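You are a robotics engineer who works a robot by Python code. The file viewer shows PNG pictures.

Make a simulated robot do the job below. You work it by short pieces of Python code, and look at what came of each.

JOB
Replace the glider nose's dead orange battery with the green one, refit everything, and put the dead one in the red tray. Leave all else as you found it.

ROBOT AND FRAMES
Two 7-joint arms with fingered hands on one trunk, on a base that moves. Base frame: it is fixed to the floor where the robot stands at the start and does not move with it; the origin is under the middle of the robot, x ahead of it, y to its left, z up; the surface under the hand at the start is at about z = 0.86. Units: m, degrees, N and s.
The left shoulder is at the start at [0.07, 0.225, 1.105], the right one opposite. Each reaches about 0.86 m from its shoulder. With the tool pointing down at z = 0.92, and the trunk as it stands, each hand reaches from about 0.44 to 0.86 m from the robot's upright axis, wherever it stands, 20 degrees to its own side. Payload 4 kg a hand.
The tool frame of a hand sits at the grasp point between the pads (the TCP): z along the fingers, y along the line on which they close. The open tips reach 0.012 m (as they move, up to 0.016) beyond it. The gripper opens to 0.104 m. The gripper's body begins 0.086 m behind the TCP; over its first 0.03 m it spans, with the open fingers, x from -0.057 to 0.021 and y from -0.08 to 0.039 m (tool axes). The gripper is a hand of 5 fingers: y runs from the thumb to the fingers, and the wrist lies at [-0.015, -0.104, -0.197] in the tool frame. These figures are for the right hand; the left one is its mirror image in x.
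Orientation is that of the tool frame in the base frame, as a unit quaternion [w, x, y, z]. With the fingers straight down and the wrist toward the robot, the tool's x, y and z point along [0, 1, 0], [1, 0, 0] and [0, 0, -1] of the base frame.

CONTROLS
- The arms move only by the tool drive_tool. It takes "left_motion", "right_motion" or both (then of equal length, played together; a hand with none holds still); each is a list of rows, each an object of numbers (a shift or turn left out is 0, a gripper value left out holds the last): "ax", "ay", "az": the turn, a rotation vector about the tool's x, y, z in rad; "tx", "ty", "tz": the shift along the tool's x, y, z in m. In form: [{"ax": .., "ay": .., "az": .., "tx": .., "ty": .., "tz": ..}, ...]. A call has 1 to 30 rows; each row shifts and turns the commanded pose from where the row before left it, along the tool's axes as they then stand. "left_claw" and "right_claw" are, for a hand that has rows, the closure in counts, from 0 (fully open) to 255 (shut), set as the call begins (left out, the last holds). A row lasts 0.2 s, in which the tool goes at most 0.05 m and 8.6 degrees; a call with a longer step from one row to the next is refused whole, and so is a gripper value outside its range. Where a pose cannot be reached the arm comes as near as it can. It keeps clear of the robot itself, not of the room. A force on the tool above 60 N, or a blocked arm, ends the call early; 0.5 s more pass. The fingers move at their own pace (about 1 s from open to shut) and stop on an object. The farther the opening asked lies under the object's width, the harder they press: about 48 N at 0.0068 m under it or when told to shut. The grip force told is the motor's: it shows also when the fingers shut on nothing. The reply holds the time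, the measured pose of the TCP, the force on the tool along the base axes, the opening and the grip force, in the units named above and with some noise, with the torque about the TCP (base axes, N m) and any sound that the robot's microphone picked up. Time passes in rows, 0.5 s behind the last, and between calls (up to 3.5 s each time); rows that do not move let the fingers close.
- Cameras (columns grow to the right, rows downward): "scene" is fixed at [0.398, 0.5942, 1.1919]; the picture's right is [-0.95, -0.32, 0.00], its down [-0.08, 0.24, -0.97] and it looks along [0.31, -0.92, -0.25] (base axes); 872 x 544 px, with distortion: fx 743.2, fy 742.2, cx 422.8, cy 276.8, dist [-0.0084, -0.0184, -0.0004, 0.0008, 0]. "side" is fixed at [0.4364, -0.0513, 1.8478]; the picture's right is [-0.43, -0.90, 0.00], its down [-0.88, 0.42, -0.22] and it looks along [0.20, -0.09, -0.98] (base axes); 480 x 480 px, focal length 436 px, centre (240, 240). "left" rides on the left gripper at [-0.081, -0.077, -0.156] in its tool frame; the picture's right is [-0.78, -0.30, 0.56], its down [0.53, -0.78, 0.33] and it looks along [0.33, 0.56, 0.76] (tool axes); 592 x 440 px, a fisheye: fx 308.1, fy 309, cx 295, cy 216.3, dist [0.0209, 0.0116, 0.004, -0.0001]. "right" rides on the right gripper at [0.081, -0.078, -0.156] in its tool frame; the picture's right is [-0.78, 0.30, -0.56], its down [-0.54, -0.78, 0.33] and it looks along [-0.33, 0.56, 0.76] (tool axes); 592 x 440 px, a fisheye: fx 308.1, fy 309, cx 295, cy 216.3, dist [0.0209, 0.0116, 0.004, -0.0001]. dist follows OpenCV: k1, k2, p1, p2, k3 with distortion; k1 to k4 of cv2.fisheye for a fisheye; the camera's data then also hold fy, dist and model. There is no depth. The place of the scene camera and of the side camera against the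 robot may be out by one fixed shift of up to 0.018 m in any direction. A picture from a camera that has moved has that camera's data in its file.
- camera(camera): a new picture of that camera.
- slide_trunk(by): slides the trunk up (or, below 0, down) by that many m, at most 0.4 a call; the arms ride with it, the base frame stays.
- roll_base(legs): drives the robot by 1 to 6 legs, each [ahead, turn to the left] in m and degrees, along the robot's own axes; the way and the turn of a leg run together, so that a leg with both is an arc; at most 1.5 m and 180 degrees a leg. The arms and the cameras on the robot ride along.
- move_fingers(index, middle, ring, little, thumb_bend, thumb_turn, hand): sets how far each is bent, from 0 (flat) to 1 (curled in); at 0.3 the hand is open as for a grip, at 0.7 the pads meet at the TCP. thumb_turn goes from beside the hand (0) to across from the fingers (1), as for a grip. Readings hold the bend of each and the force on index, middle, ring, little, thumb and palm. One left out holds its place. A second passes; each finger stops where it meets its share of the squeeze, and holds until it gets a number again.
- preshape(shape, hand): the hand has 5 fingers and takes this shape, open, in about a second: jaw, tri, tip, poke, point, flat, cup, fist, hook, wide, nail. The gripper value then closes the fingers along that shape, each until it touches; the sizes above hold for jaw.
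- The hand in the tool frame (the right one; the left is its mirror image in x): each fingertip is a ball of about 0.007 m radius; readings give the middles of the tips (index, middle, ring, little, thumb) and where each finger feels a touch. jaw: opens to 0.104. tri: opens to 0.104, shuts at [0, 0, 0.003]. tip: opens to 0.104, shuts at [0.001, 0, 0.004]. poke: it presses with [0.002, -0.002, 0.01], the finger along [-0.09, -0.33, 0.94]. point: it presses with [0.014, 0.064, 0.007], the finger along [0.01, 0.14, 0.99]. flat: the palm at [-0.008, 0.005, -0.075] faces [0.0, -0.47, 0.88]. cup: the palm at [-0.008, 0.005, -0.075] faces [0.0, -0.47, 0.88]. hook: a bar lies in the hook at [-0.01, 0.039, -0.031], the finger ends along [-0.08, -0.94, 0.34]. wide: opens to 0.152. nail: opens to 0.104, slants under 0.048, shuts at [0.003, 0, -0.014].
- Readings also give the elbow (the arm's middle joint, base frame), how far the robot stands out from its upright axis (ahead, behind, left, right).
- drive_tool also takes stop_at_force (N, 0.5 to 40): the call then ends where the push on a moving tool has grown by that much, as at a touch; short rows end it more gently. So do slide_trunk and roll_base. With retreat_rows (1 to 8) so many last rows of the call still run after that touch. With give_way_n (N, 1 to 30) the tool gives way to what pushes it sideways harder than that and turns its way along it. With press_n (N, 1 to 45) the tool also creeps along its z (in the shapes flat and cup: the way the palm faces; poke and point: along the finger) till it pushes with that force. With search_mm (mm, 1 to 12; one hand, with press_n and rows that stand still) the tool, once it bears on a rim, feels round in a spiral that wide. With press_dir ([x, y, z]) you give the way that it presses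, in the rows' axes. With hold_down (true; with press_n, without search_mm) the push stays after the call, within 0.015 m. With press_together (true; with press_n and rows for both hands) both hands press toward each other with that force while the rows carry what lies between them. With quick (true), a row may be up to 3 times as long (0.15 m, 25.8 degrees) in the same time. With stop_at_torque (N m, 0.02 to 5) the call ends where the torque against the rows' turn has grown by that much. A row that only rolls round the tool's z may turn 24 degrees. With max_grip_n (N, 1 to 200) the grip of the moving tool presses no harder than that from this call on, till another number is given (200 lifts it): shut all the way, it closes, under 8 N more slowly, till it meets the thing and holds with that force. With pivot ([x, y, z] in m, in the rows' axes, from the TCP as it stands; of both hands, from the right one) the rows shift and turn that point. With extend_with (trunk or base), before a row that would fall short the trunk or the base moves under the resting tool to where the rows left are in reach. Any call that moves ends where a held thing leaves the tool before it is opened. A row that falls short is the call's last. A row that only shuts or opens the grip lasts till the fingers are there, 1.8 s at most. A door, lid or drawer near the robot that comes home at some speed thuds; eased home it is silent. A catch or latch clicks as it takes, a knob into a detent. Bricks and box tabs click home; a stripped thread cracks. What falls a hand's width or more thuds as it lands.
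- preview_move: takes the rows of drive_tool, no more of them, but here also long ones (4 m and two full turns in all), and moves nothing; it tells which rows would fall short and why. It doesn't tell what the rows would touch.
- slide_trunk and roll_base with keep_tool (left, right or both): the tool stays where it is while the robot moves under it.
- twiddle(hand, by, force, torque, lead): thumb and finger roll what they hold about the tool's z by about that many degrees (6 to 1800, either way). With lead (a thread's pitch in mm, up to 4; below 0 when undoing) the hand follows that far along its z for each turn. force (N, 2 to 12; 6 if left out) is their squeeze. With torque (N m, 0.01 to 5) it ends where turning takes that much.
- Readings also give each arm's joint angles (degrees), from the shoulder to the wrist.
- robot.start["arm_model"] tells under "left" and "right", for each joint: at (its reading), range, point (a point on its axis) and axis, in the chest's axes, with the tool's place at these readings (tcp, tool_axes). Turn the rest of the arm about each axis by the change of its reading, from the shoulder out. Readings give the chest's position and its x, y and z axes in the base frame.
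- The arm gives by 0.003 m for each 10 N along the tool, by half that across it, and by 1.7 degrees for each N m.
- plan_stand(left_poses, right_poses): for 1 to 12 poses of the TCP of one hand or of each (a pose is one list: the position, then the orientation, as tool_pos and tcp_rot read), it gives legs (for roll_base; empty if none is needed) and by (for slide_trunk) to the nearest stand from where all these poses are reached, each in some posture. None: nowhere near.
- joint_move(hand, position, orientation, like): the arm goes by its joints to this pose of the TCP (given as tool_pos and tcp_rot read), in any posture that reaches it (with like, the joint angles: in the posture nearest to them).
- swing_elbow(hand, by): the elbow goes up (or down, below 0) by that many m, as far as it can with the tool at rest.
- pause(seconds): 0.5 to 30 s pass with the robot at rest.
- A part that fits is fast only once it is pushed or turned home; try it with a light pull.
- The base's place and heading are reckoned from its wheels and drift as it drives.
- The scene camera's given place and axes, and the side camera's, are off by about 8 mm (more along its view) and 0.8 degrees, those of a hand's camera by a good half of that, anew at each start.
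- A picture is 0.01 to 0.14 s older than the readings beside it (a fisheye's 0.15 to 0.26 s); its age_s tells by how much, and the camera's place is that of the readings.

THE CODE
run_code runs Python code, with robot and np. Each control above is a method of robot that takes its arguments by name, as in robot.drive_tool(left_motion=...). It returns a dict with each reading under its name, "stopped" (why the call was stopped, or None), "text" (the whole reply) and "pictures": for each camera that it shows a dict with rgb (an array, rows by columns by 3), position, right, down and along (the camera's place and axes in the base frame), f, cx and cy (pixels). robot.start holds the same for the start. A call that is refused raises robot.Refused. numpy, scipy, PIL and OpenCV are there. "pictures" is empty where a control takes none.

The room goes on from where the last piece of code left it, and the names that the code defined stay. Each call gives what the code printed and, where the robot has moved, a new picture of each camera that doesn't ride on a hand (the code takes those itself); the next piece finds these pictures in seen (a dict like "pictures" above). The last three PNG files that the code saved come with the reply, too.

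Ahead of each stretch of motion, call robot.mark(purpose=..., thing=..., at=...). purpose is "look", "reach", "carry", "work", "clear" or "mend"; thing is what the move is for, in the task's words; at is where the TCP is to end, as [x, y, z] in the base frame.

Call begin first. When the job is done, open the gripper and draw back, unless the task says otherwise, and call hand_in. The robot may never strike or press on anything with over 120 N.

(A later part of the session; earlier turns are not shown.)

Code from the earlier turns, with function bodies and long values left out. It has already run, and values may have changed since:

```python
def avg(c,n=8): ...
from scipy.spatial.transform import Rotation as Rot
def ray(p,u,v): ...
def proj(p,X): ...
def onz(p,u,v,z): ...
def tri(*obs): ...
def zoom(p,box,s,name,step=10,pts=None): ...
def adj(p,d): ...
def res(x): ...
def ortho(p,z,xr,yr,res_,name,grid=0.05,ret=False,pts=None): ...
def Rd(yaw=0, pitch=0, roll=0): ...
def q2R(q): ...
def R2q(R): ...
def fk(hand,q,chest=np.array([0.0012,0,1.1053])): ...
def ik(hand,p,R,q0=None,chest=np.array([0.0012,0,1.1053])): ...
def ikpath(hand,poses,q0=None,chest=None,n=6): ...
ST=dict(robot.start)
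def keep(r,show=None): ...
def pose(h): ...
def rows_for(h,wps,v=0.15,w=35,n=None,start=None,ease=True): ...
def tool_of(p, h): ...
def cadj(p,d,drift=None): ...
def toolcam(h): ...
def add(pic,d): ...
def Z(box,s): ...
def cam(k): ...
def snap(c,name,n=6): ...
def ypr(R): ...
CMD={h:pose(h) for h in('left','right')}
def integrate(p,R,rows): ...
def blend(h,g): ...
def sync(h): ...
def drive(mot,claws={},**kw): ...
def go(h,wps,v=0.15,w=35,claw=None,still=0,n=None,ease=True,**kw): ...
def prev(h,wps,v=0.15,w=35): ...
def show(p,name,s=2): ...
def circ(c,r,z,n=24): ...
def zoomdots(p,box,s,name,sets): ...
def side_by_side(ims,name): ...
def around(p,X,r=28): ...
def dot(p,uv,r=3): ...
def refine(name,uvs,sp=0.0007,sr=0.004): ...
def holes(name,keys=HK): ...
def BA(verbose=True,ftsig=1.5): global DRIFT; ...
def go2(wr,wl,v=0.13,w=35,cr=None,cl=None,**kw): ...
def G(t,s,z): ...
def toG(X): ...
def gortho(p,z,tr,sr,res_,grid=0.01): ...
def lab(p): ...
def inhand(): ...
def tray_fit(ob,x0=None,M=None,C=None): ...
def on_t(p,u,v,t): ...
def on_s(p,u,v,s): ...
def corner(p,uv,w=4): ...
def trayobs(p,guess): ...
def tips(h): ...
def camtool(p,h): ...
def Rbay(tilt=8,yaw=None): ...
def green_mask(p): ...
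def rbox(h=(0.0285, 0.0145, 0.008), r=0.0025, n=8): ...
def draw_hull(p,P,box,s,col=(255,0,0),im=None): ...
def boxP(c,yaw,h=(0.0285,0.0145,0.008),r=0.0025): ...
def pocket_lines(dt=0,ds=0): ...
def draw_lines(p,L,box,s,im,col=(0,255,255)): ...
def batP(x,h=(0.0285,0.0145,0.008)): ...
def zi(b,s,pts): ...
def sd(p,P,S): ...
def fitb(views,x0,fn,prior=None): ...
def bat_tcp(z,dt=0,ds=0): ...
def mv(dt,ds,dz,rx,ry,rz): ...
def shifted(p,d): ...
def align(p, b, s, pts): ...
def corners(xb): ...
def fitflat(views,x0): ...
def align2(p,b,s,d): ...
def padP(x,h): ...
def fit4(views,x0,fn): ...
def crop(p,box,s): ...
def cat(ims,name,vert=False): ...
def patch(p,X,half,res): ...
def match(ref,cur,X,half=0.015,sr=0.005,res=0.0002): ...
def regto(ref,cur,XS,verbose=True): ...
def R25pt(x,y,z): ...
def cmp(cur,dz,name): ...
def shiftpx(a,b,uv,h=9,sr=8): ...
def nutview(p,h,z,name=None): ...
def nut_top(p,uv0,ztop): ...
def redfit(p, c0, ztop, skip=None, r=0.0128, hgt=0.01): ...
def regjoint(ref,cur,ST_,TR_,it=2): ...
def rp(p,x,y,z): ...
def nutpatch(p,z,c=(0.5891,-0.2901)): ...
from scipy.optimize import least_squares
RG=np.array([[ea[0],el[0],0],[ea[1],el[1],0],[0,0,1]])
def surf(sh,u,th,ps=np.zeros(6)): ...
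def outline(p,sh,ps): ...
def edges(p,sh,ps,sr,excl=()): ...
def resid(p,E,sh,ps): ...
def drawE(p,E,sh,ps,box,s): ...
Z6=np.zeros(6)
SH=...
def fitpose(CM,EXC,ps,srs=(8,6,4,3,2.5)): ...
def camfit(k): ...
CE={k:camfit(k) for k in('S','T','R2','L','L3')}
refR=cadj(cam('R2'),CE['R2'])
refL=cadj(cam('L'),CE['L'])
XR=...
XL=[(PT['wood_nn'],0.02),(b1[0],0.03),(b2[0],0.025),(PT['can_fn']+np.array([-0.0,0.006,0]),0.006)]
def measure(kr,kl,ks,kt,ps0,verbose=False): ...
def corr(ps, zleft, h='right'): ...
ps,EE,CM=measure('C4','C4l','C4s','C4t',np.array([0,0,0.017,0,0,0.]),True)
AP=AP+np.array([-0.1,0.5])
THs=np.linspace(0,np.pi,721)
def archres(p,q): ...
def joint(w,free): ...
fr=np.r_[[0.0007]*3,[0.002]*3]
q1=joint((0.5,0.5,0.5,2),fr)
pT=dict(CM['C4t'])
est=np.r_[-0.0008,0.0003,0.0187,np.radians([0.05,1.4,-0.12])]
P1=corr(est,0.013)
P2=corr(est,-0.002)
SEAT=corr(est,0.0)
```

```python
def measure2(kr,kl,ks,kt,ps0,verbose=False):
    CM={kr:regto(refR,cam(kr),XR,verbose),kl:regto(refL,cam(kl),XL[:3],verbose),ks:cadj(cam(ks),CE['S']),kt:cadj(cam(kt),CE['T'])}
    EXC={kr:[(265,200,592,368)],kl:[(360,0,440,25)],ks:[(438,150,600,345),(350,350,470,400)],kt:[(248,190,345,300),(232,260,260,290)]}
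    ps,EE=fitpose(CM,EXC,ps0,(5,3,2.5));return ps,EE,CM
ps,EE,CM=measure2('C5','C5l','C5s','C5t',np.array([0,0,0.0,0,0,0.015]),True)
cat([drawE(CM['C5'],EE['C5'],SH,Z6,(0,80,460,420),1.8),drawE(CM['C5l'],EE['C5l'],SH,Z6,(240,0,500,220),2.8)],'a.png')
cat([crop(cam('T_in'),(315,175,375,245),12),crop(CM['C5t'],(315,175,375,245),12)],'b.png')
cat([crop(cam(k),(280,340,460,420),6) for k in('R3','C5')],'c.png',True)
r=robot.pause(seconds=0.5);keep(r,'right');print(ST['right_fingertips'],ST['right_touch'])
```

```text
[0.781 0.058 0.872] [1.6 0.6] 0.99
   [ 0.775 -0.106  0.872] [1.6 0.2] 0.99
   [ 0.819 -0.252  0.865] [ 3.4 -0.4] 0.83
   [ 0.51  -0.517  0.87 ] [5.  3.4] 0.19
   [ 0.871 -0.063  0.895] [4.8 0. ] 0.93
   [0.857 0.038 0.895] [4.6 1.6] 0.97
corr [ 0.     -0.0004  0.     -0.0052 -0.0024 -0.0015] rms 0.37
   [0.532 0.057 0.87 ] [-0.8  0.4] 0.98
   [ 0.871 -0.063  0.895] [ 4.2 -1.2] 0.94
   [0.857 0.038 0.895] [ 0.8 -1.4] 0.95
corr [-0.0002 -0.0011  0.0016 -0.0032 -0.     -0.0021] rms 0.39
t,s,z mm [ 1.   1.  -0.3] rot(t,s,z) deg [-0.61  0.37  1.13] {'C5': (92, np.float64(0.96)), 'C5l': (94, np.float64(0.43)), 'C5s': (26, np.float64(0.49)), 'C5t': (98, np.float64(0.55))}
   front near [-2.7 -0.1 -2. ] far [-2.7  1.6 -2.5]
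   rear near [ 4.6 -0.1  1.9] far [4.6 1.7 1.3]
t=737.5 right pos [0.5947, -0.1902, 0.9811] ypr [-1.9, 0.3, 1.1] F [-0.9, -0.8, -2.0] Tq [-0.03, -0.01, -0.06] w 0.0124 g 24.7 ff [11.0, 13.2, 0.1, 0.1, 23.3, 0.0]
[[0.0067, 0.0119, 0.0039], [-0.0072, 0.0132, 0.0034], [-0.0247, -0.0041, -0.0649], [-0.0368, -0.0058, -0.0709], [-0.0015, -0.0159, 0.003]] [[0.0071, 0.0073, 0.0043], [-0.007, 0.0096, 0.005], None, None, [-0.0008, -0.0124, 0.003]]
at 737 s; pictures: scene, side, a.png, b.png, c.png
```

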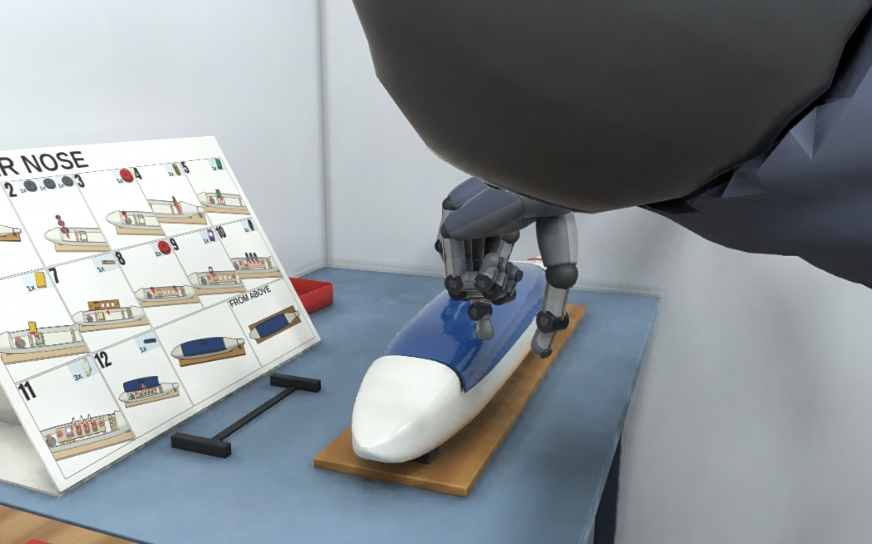

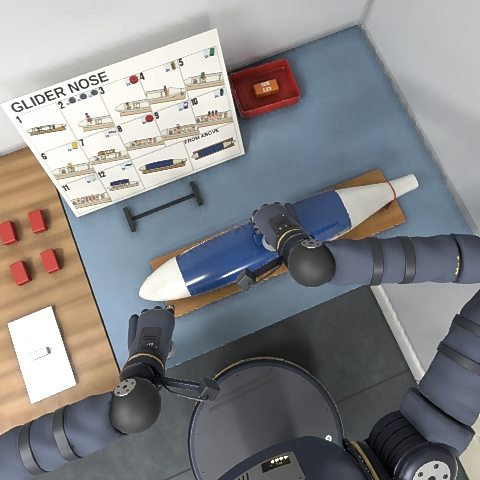

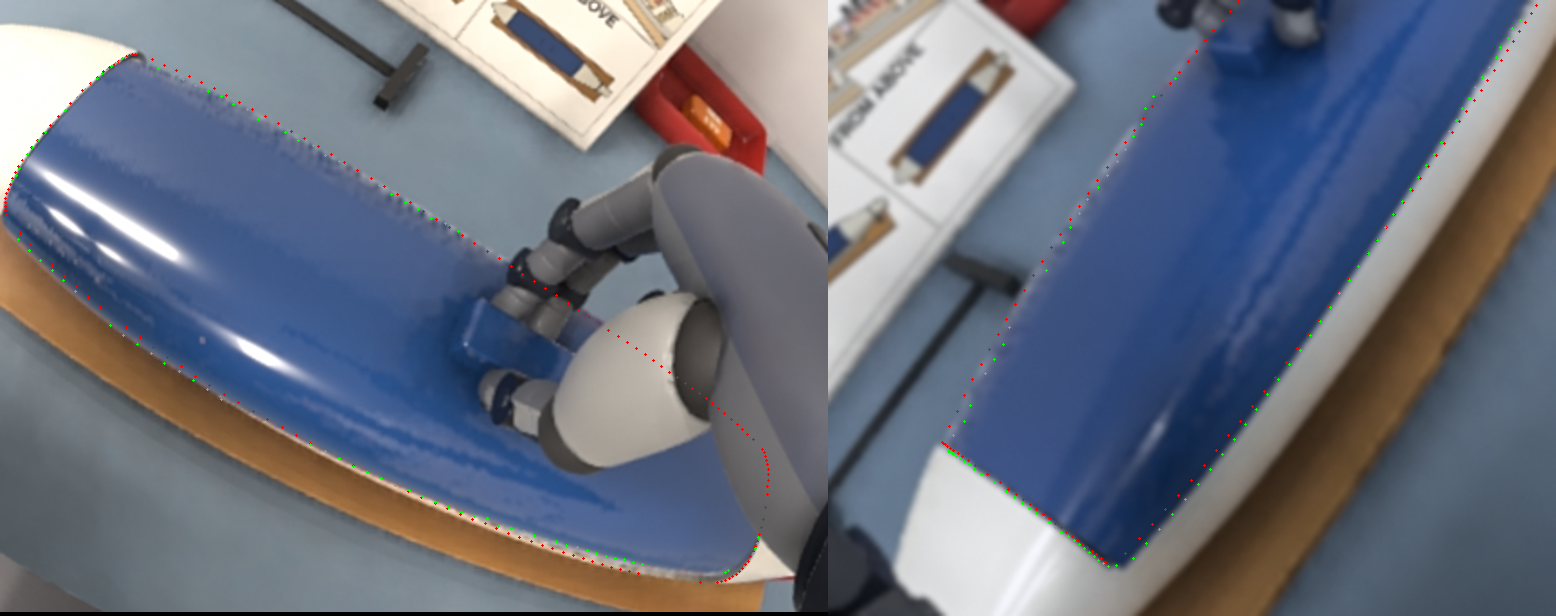

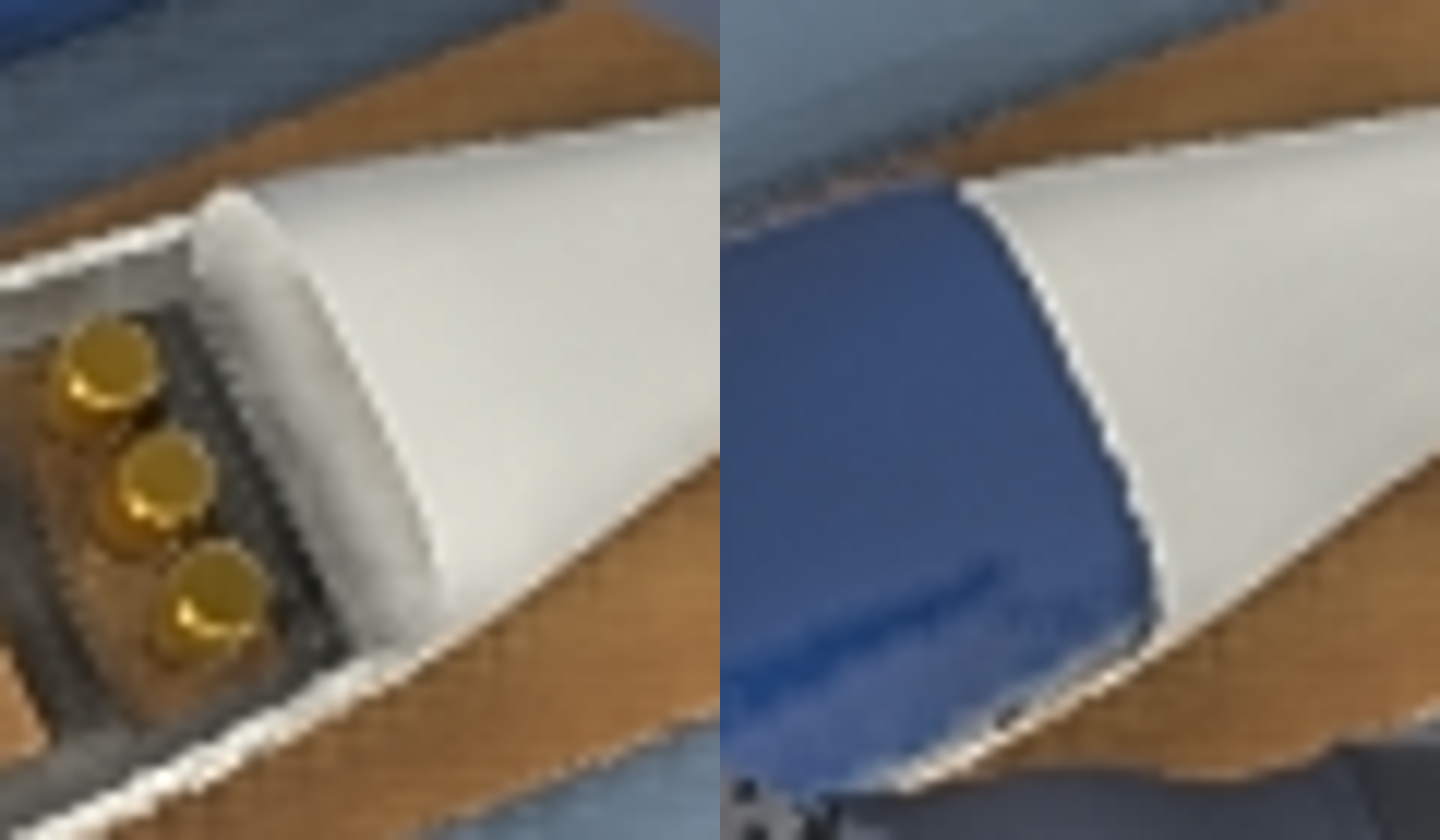

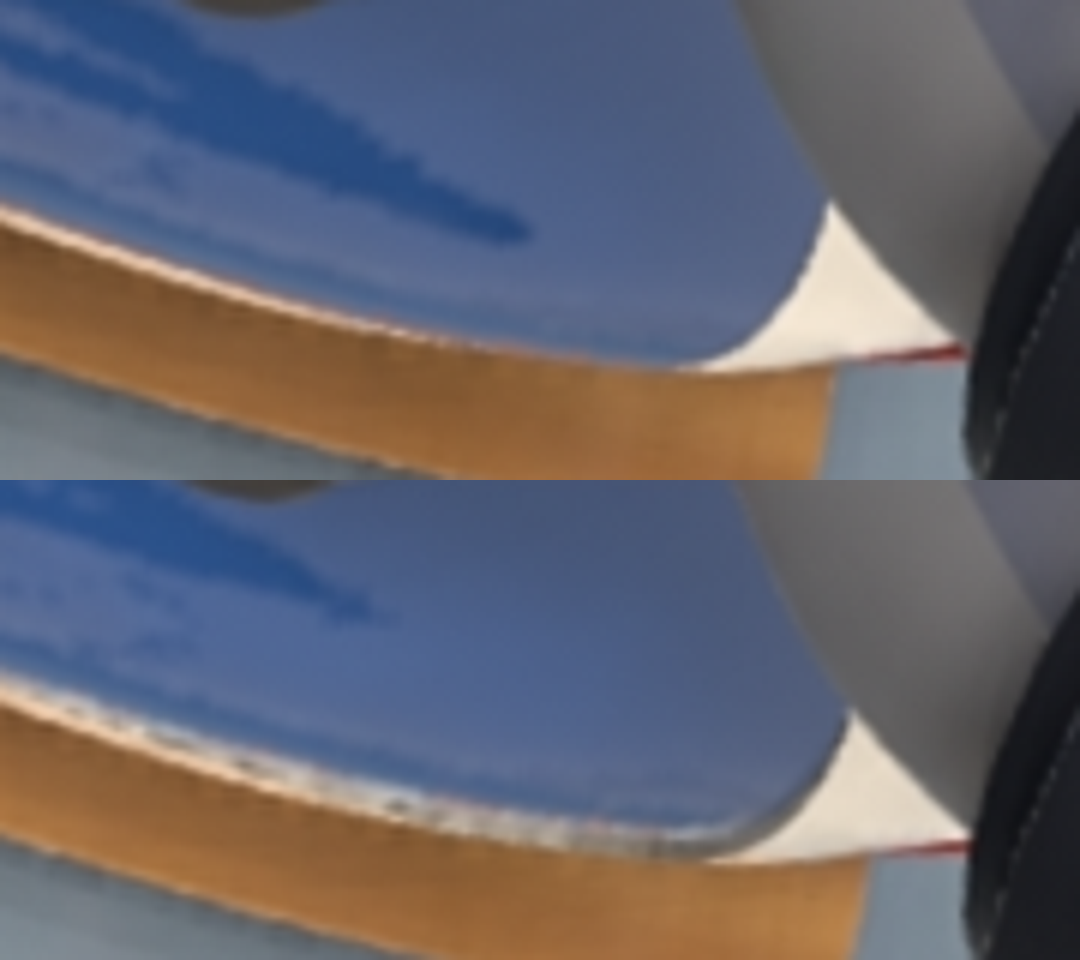

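```python
sync('right');p0,R0=CMD['right']
robot.mark(purpose='work',thing='line the canopy up on its seat',at=[float(x) for x in p0])
D=RG@Rot.from_euler('xz',[0.3,-1.6],degrees=True).as_matrix()@RG.T
r=go('right',[(p0+np.array([-0.0002,0,0.0005]),D@R0)],n=4,still=2)
for c,k in(('right','C6'),('left','C6l'),('scene','C6s'),('side','C6t')):snap(c,k)
cat([crop(cam(k),(362,330,522,410),5) for k in('S','C6s')],'a.png')
cat([crop(cam(k),(280,340,460,420),6) for k in('R3','C6')],'c.png',True)
ps,EE,CM=measure2('C6','C6l','C6s','C6t',np.array([0,0,0.0,0,0,0.005]))
```

```text
t=739.2 right pos [0.5958, -0.1884, 0.9816] ypr [-3.2, 0.4, 1.2] F [0.6, -0.1, -3.3] Tq [-0.01, -0.04, 0.06] w 0.0133 g 24.5 ff [11.2, 13.1, 0.1, 0.0, 23.8, 0.1]
   > right joints allow a turn about the tool's z of: [310.0, -40.0]
corr [-0.0009 -0.0009 -0.0008 -0.0087  0.0004  0.0025] rms 0.39
corr [-0.0001 -0.0012  0.0014 -0.0026  0.0001 -0.003 ] rms 0.41
t,s,z mm [-0.   1.3  1.3] rot(t,s,z) deg [-0.43  0.68  1.18] {'C6': (84, np.float64(0.9)), 'C6l': (93, np.float64(0.5)), 'C6s': (23, np.float64(0.69)), 'C6t': (95, np.float64(0.64))}
   front near [-4.   0.2  0.5] far [-4.1  1.9 -0.6]
   rear near [3.6 0.2 3.2] far [3.6 2.1 2.2]
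at 739 s; pictures: scene, side, a.png, c.png
```

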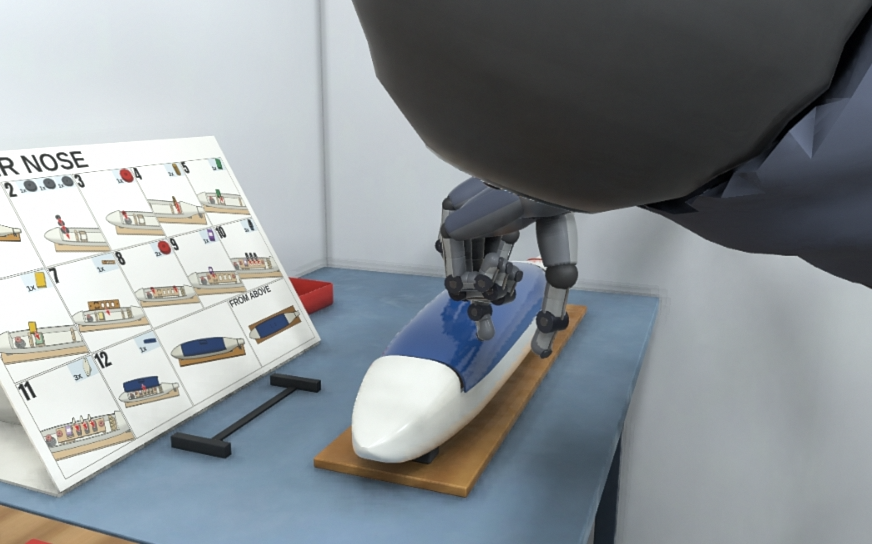

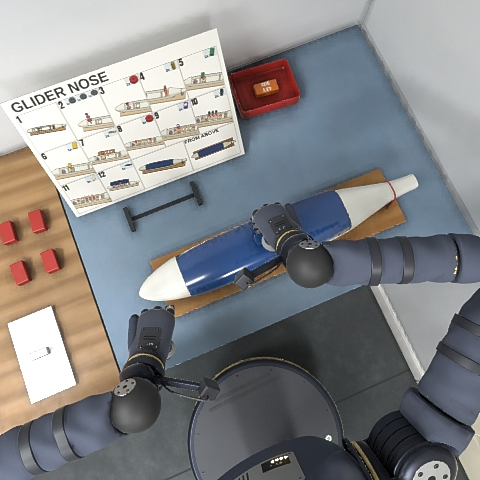

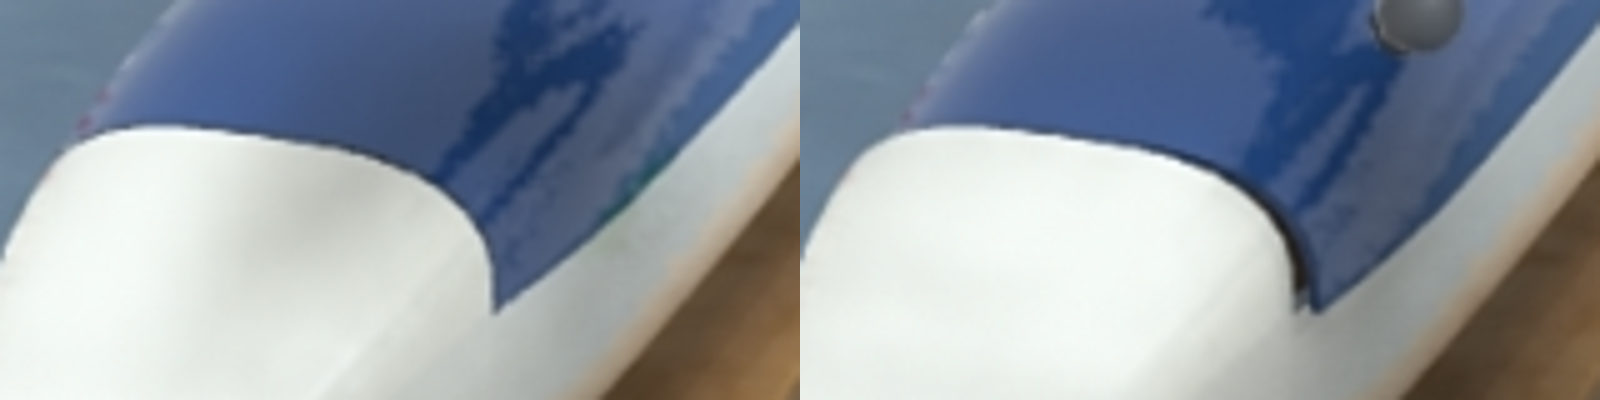

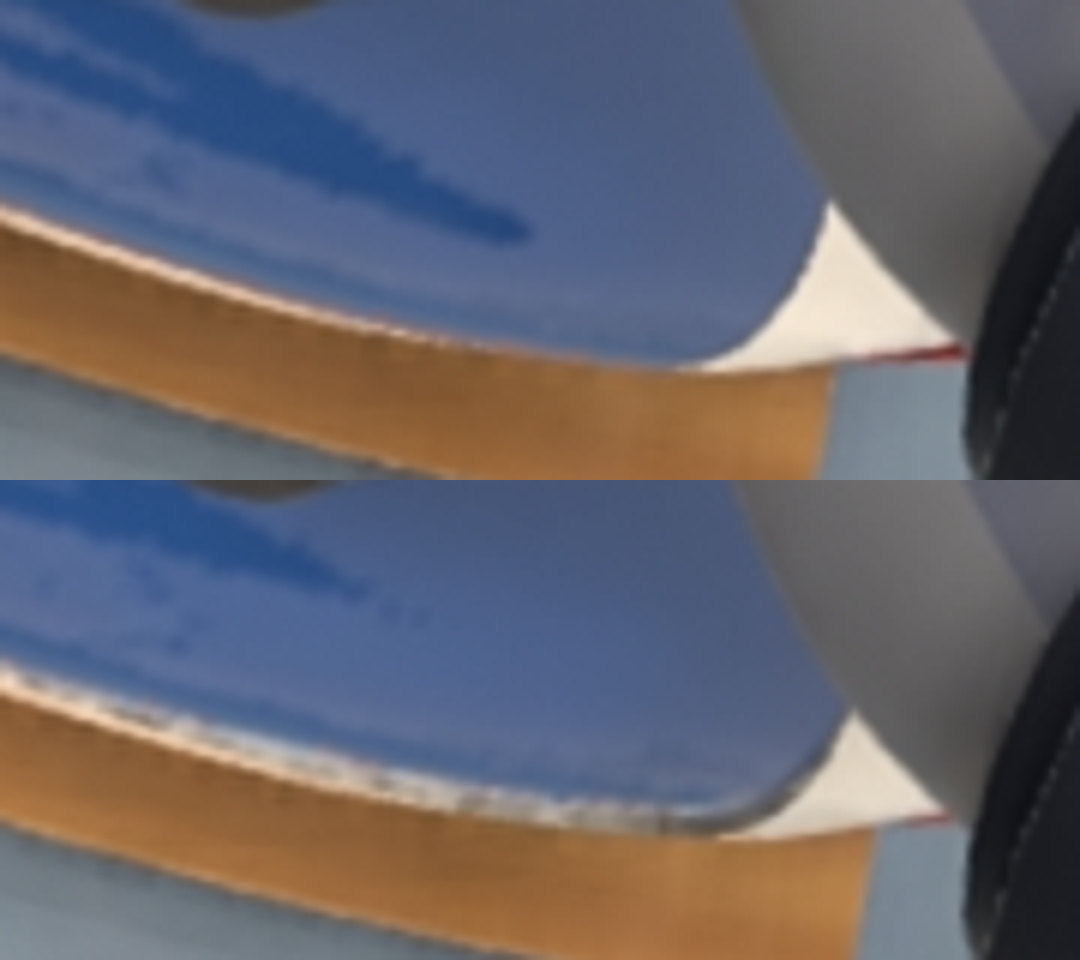

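```python
p0,R0=CMD['right']
D=Rot.from_euler('z',-3.0,degrees=True).as_matrix()
r=go('right',[(p0+np.array([-0.0003,-0.0003,0.0003]),D@R0)],n=6,ease=False,still=2,stop_at_torque=0.4)
for c,k in(('right','C7'),('left','C7l'),('scene','C7s'),('side','C7t')):snap(c,k)
cat([crop(cam(k),(362,330,522,410),5) for k in('S','C7s')],'a.png')
cat([crop(cam(k),(280,340,460,420),6) for k in('R3','C7')],'c.png',True)
print(ST['right_fingertips'],ST['right_mean force'])
```

```text
t=740.9 right pos [0.5957, -0.1885, 0.9818] ypr [-5.7, 0.5, 1.4] F [1.5, 0.9, -3.8] Tq [0.0, -0.01, 0.18] w 0.0133 g 25.5 ff [10.0, 14.3, 0.0, 0.1, 22.7, 0.0]
   > right joints allow a turn about the tool's z of: [300.0, -50.0]
[[0.0085, 0.0124, 0.0041], [-0.0093, 0.0133, 0.0044], [-0.0247, -0.0041, -0.0649], [-0.0368, -0.0058, -0.0709], [-0.0024, -0.0164, 0.0033]] [2.01, 2.34, -4.82]
at 741 s; pictures: scene, side, a.png, c.png
```

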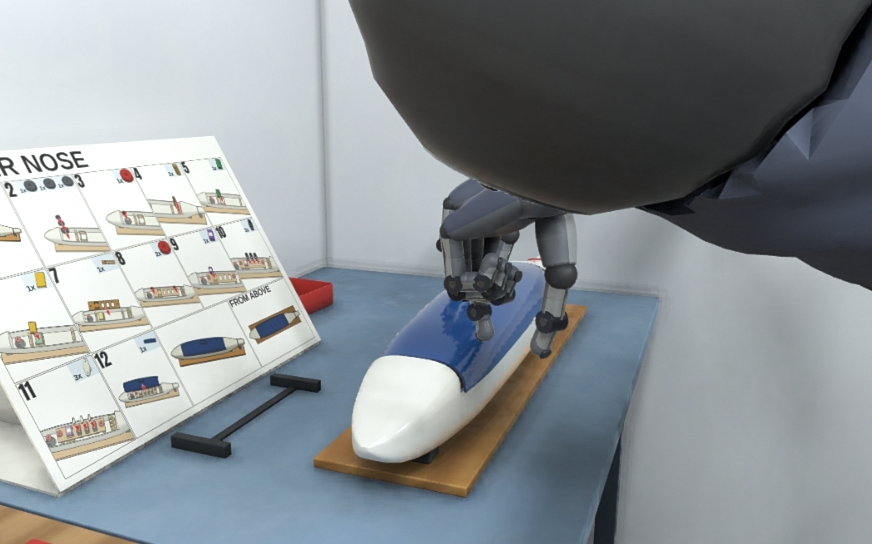

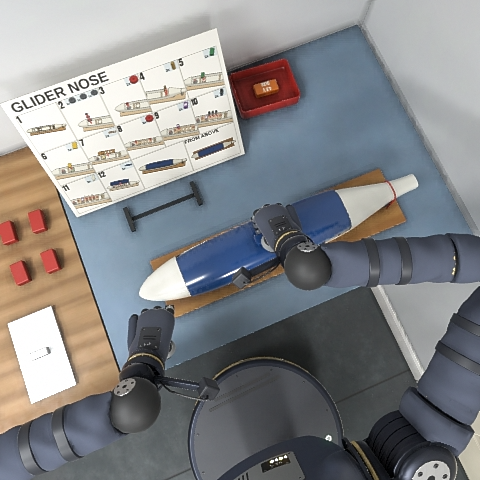

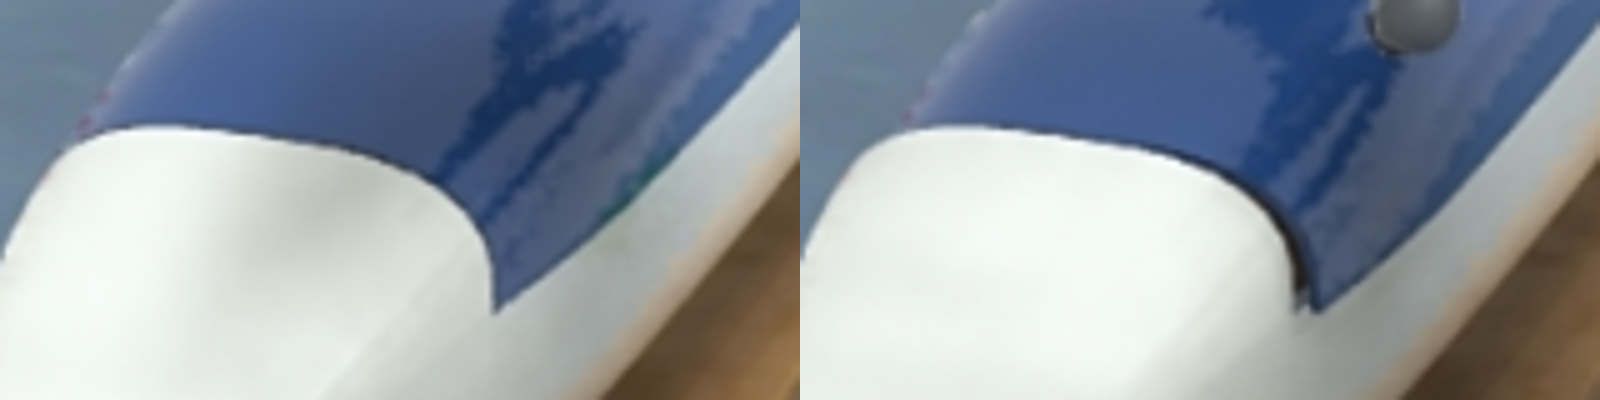

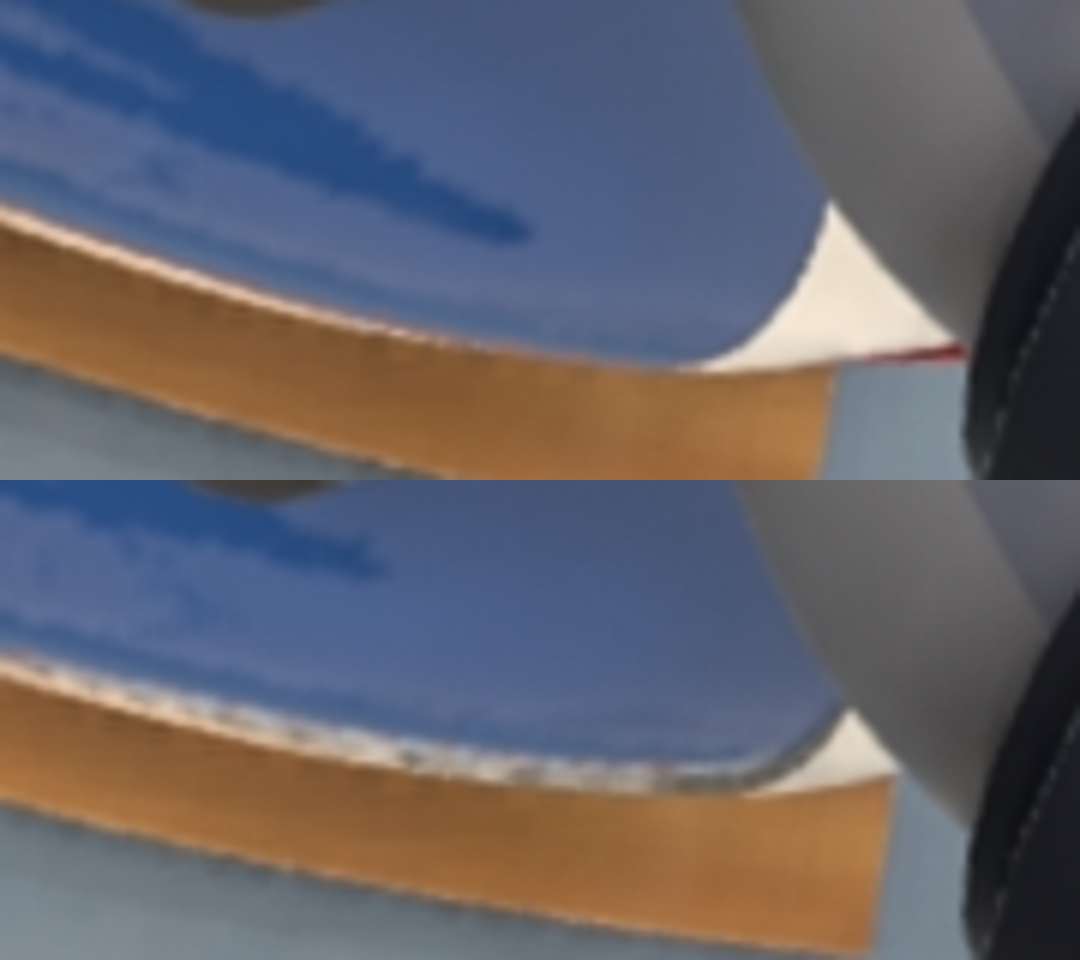

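```python
p0,R0=CMD['right'];print(p0,ypr(R0))
robot.mark(purpose='mend',thing='lift the skewed canopy just clear',at=[0.5952,-0.1893,0.993])
D=Rot.from_euler('z',3.0,degrees=True).as_matrix()
R1=D@R0;print(ypr(R1))
r=go('right',[(np.array([p0[0]+0.0003,p0[1]+0.0003,p0[2]]),R1)],n=3,ease=False)
r=go('right',[(np.array([p0[0]+0.0003,p0[1]+0.0003,0.9935]),R1)],v=0.008,ease=False,still=1)
for c,k in(('right','C8'),('left','C8l'),('scene','C8s'),('side','C8t')):snap(c,k)
zoom(cam('C8s'),(362,330,472,400),13,'a.png',step=5)
ps,EE,CM=measure('C8','C8l','C8s','C8t',np.array([0,0,0.011,0,0,0.]))
cat([drawE(CM['C8'],EE['C8'],SH,ps,(0,80,460,420),1.8),drawE(CM['C8l'],EE['C8l'],SH,ps,(240,0,500,220),2.8)],'b.png')
print(ST['right_fingertips'])
```

```text
[ 0.59433322 -0.19038585  0.9824967 ] [-6.5, 0.3, 1.4]
[-3.5, 0.3, 1.4]
t=741.9 right pos [0.5958, -0.1889, 0.9818] ypr [-2.9, 0.3, 1.3] F [-0.4, 0.1, -5.5] Tq [0.0, -0.02, 0.07] w 0.0133 g 24.9 ff [11.0, 11.7, 0.0, 0.0, 22.6, 0.1]
   > right joints allow a turn about the tool's z of: [310.0, -40.0]
t=743.6 right pos [0.5961, -0.1905, 0.9936] ypr [-3.0, 0.5, 1.3] F [-0.3, 0.3, -1.0] Tq [0.0, 0.02, 0.02] w 0.0134 g 24.8 ff [11.8, 11.2, 0.0, 0.0, 23.0, 0.1]
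   > right joints allow a turn about the tool's z of: [310.0, -40.0]
   > heard: pop
corr [-0.0007 -0.0011 -0.0015 -0.0072  0.0021  0.0025] rms 0.37
corr [ 0.0003 -0.0007  0.0011 -0.0021  0.0025 -0.0059] rms 0.31
t,s,z mm [-1.   0.5 11.4] rot(t,s,z) deg [ 0.59 -0.08 -1.71] {'C8': (109, np.float64(0.44)), 'C8l': (72, np.float64(0.78)), 'C8s': (8, np.float64(0.88)), 'C8t': (92, np.float64(0.79))}
   front near [ 4.6  1.9 13.2] far [ 4.5 -0.7 13.4]
   rear near [-6.5  2.1  9.4] far [-6.5 -0.6  9.5]
[[0.0082, 0.0122, 0.004], [-0.0092, 0.0124, 0.0019], [-0.0247, -0.0041, -0.0649], [-0.0368, -0.0058, -0.0709], [0.0001, -0.0161, 0.0031]]
at 744 s; pictures: scene, side, a.png, b.png
```

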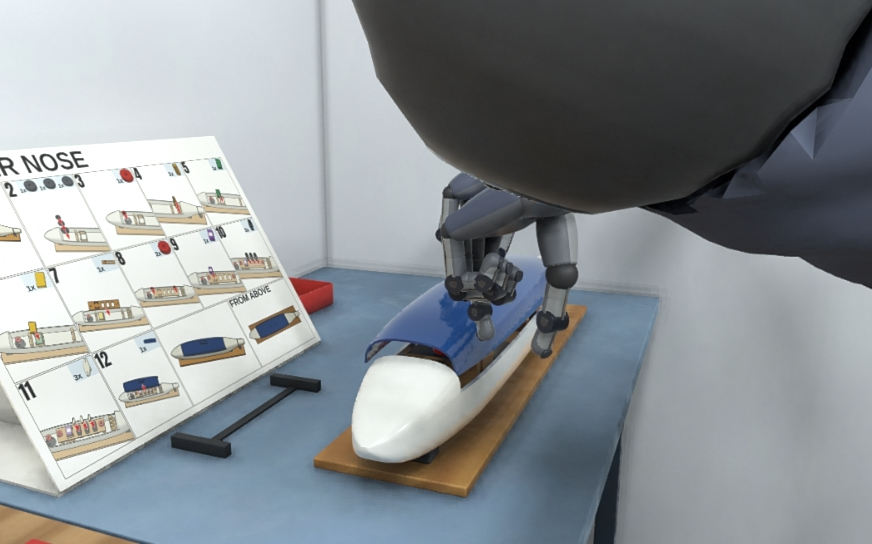

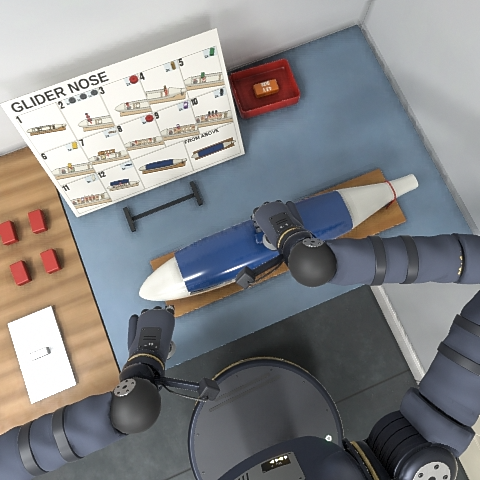

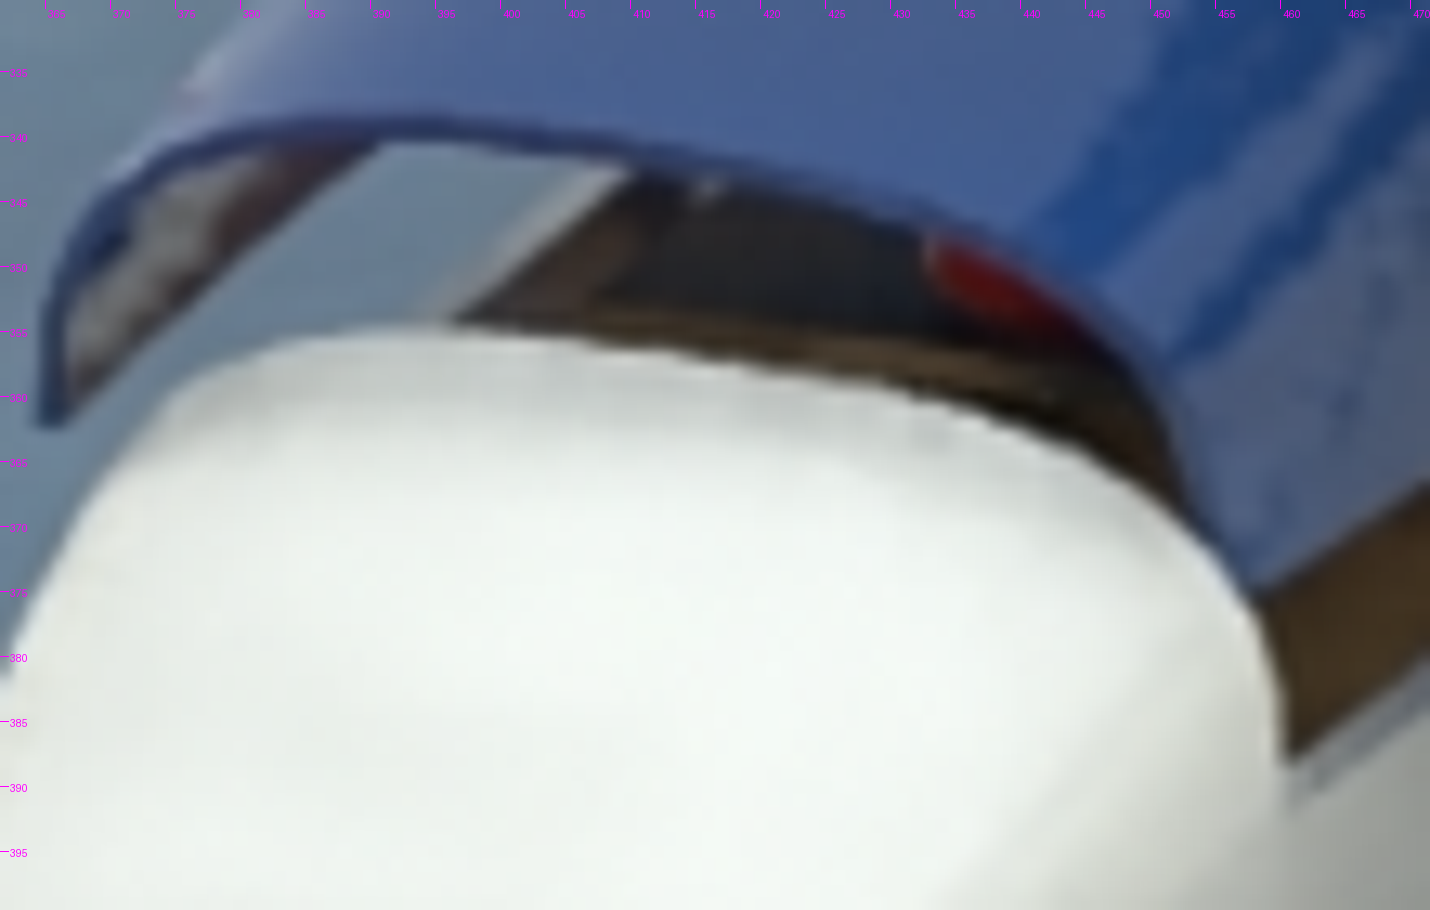

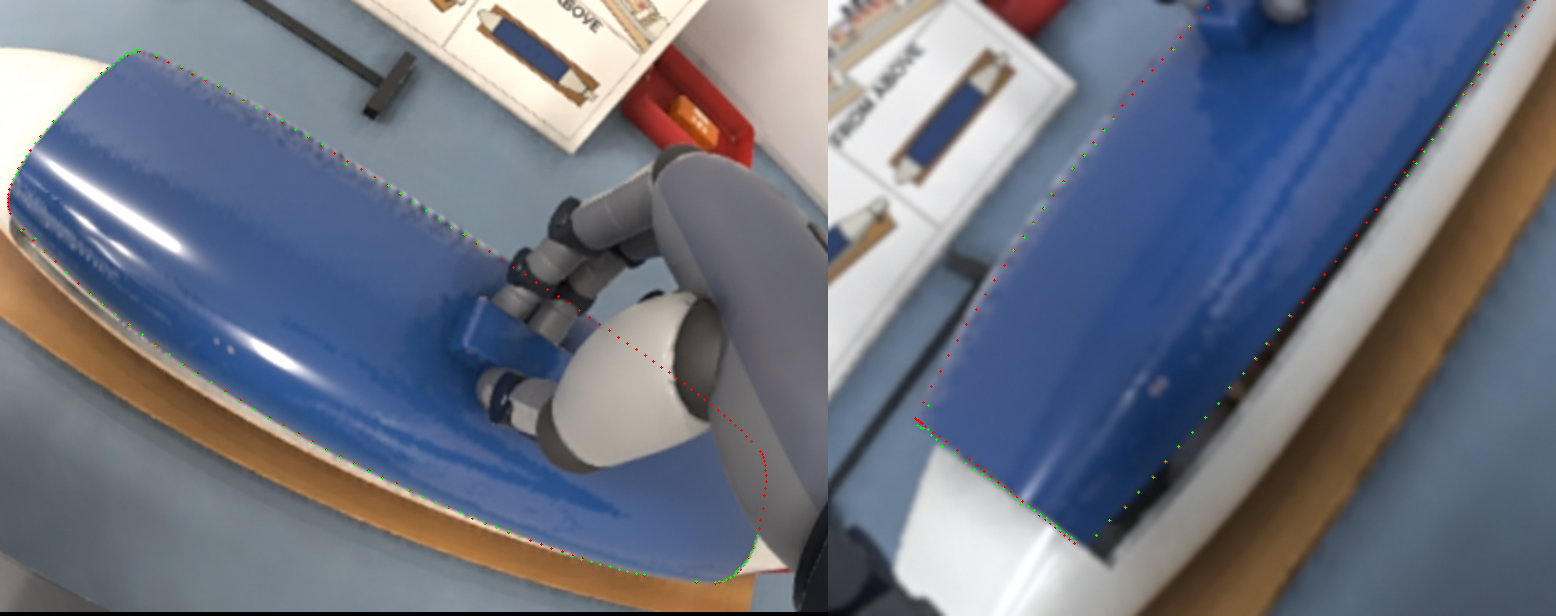

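```python
def joint2(ks,AP_,corn,ps,w=(0.5,0.5,0.5,2),free=np.r_[[0.0007]*3,[0.002]*3]):
    kr,kl,kss,kt=ks
    def ar(q):
        c=proj(CM[kss],surf(SH,np.ones_like(THs),THs,q));out=[]
        for a in AP_+np.array([-0.1,0.5]):
            i=np.clip(np.linalg.norm(c-a,axis=1).argmin(),1,len(c)-2);d=c[i+1]-c[i-1];out.append((a-c[i])@np.array([-d[1],d[0]])/np.linalg.norm(d))
        for i,uv in corn.items(): out+=list(c[i]-np.array(uv))
        return np.array(out)
    def f(x):
        q=x[:6];er=x[6:12];elf=x[12:18]
        return np.r_[w[0]*resid(cadj(CM[kr],er),EE[kr],SH,q),w[1]*resid(cadj(CM[kl],elf),EE[kl],SH,q),w[2]*resid(CM[kt],EE[kt],SH,q),w[3]*ar(q),er/free,elf/free]
    s=least_squares(f,np.r_[ps,np.zeros(12)],x_scale=1e-3,loss='soft_l1',f_scale=0.7);q=s.x[:6]
    print('t,s,z',(q[:3]*1000).round(1),'rot',np.degrees(q[3:]).round(2),'arch',np.abs(ar(q)).mean().round(2));return q
A8=np.array([(364.4,357),(365,351.5),(368,345.5),(374,341),(383,338.6),(393,338.3),(405,339.2),(418,341.3),(430,344.5),(440,348.3),(448,354),(453,361)])
q=joint2(('C8','C8l','C8s','C8t'),A8,{0:(364.3,362.3)},ps)
q_=joint2(('C8','C8l','C8s','C8t'),A8,{0:(364.3,362.3)},ps,w=(0.0,0.5,0.5,2))
q__=joint2(('C8','C8l','C8s','C8t'),A8,{0:(364.3,362.3)},ps,w=(0.5,0.0,0.5,2))
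```

```text
t,s,z [ 0.2  0.4 11.4] rot [ 0.98 -0.21 -1.47] arch 0.32
t,s,z [1.6 0.2 9.3] rot [ 1.59 -0.56 -0.95] arch 0.28
t,s,z [ 0.2  0.3 11.3] rot [ 0.99 -0.09 -1.51] arch 0.32
at 744 s; pictures: none, as the robot has not moved
```

```python
sync('right')
est=np.r_[0.0002,0.0004,0.0116,np.radians([0.85,-0.4,-1.45])]
P1=corr(est,0.0105);P2=corr(est,0.0060);print(P2[0],ypr(P2[1]))
robot.mark(purpose='mend',thing='set the canopy down square',at=[float(P2[0][0]),float(P2[0][1]),0.9815])
r=go('right',[P1,P2],v=0.006,w=2.5,ease=False,still=1)
for c,k in(('right','C9'),('left','C9l'),('scene','C9s'),('side','C9t')):snap(c,k)
zoom(cam('C9s'),(362,330,472,400),13,'a.png',step=5)
ps,EE,CM=measure2('C9','C9l','C9s','C9t',np.array([0,0,0.006,0,0,0.]))
cat([drawE(CM['C9'],EE['C9'],SH,ps,(0,80,460,420),1.8),drawE(CM['C9l'],EE['C9l'],SH,ps,(240,0,500,220),2.8)],'b.png')
cat([crop(cam(k),(280,340,460,420),6) for k in('R3','C9')],'c.png',True)
print(ST['right_fingertips'])
```

```text
[ 0.59619165 -0.19027542  0.98799238] [-1.6, 0.1, 0.5]
t=745.5 right pos [0.5953, -0.1901, 0.9887] ypr [-1.9, 0.2, 0.7] F [0.4, -0.7, -0.5] Tq [0.02, 0.02, 0.02] w 0.0126 g 24.6 ff [11.0, 12.8, 0.0, 0.1, 23.8, 0.0]
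   > right joints allow a turn about the tool's z of: [310.0, -40.0]
corr [ 0.0003 -0.     -0.0011 -0.0034 -0.0007 -0.0007] rms 0.32
corr [ 0.0002 -0.0011  0.0009 -0.0032  0.0023 -0.0058] rms 0.32
t,s,z mm [0.2 0.9 7.7] rot(t,s,z) deg [-0.2  -1.65  0.08] {'C9': (102, np.float64(0.6)), 'C9l': (79, np.float64(0.48)), 'C9s': (31, np.float64(1.22)), 'C9t': (96, np.float64(0.75))}
   front near [0.5 0.8 5.8] far [0.5 0.9 8.3]
   rear near [1.  0.8 7.1] far [1.  0.9 9.7]
[[0.0079, 0.0123, 0.0038], [-0.0069, 0.0119, 0.0035], [-0.0247, -0.0041, -0.0649], [-0.0368, -0.0058, -0.0709], [0.0005, -0.0171, 0.0033]]
at 746 s; pictures: scene, side, a.png, b.png, c.png
```

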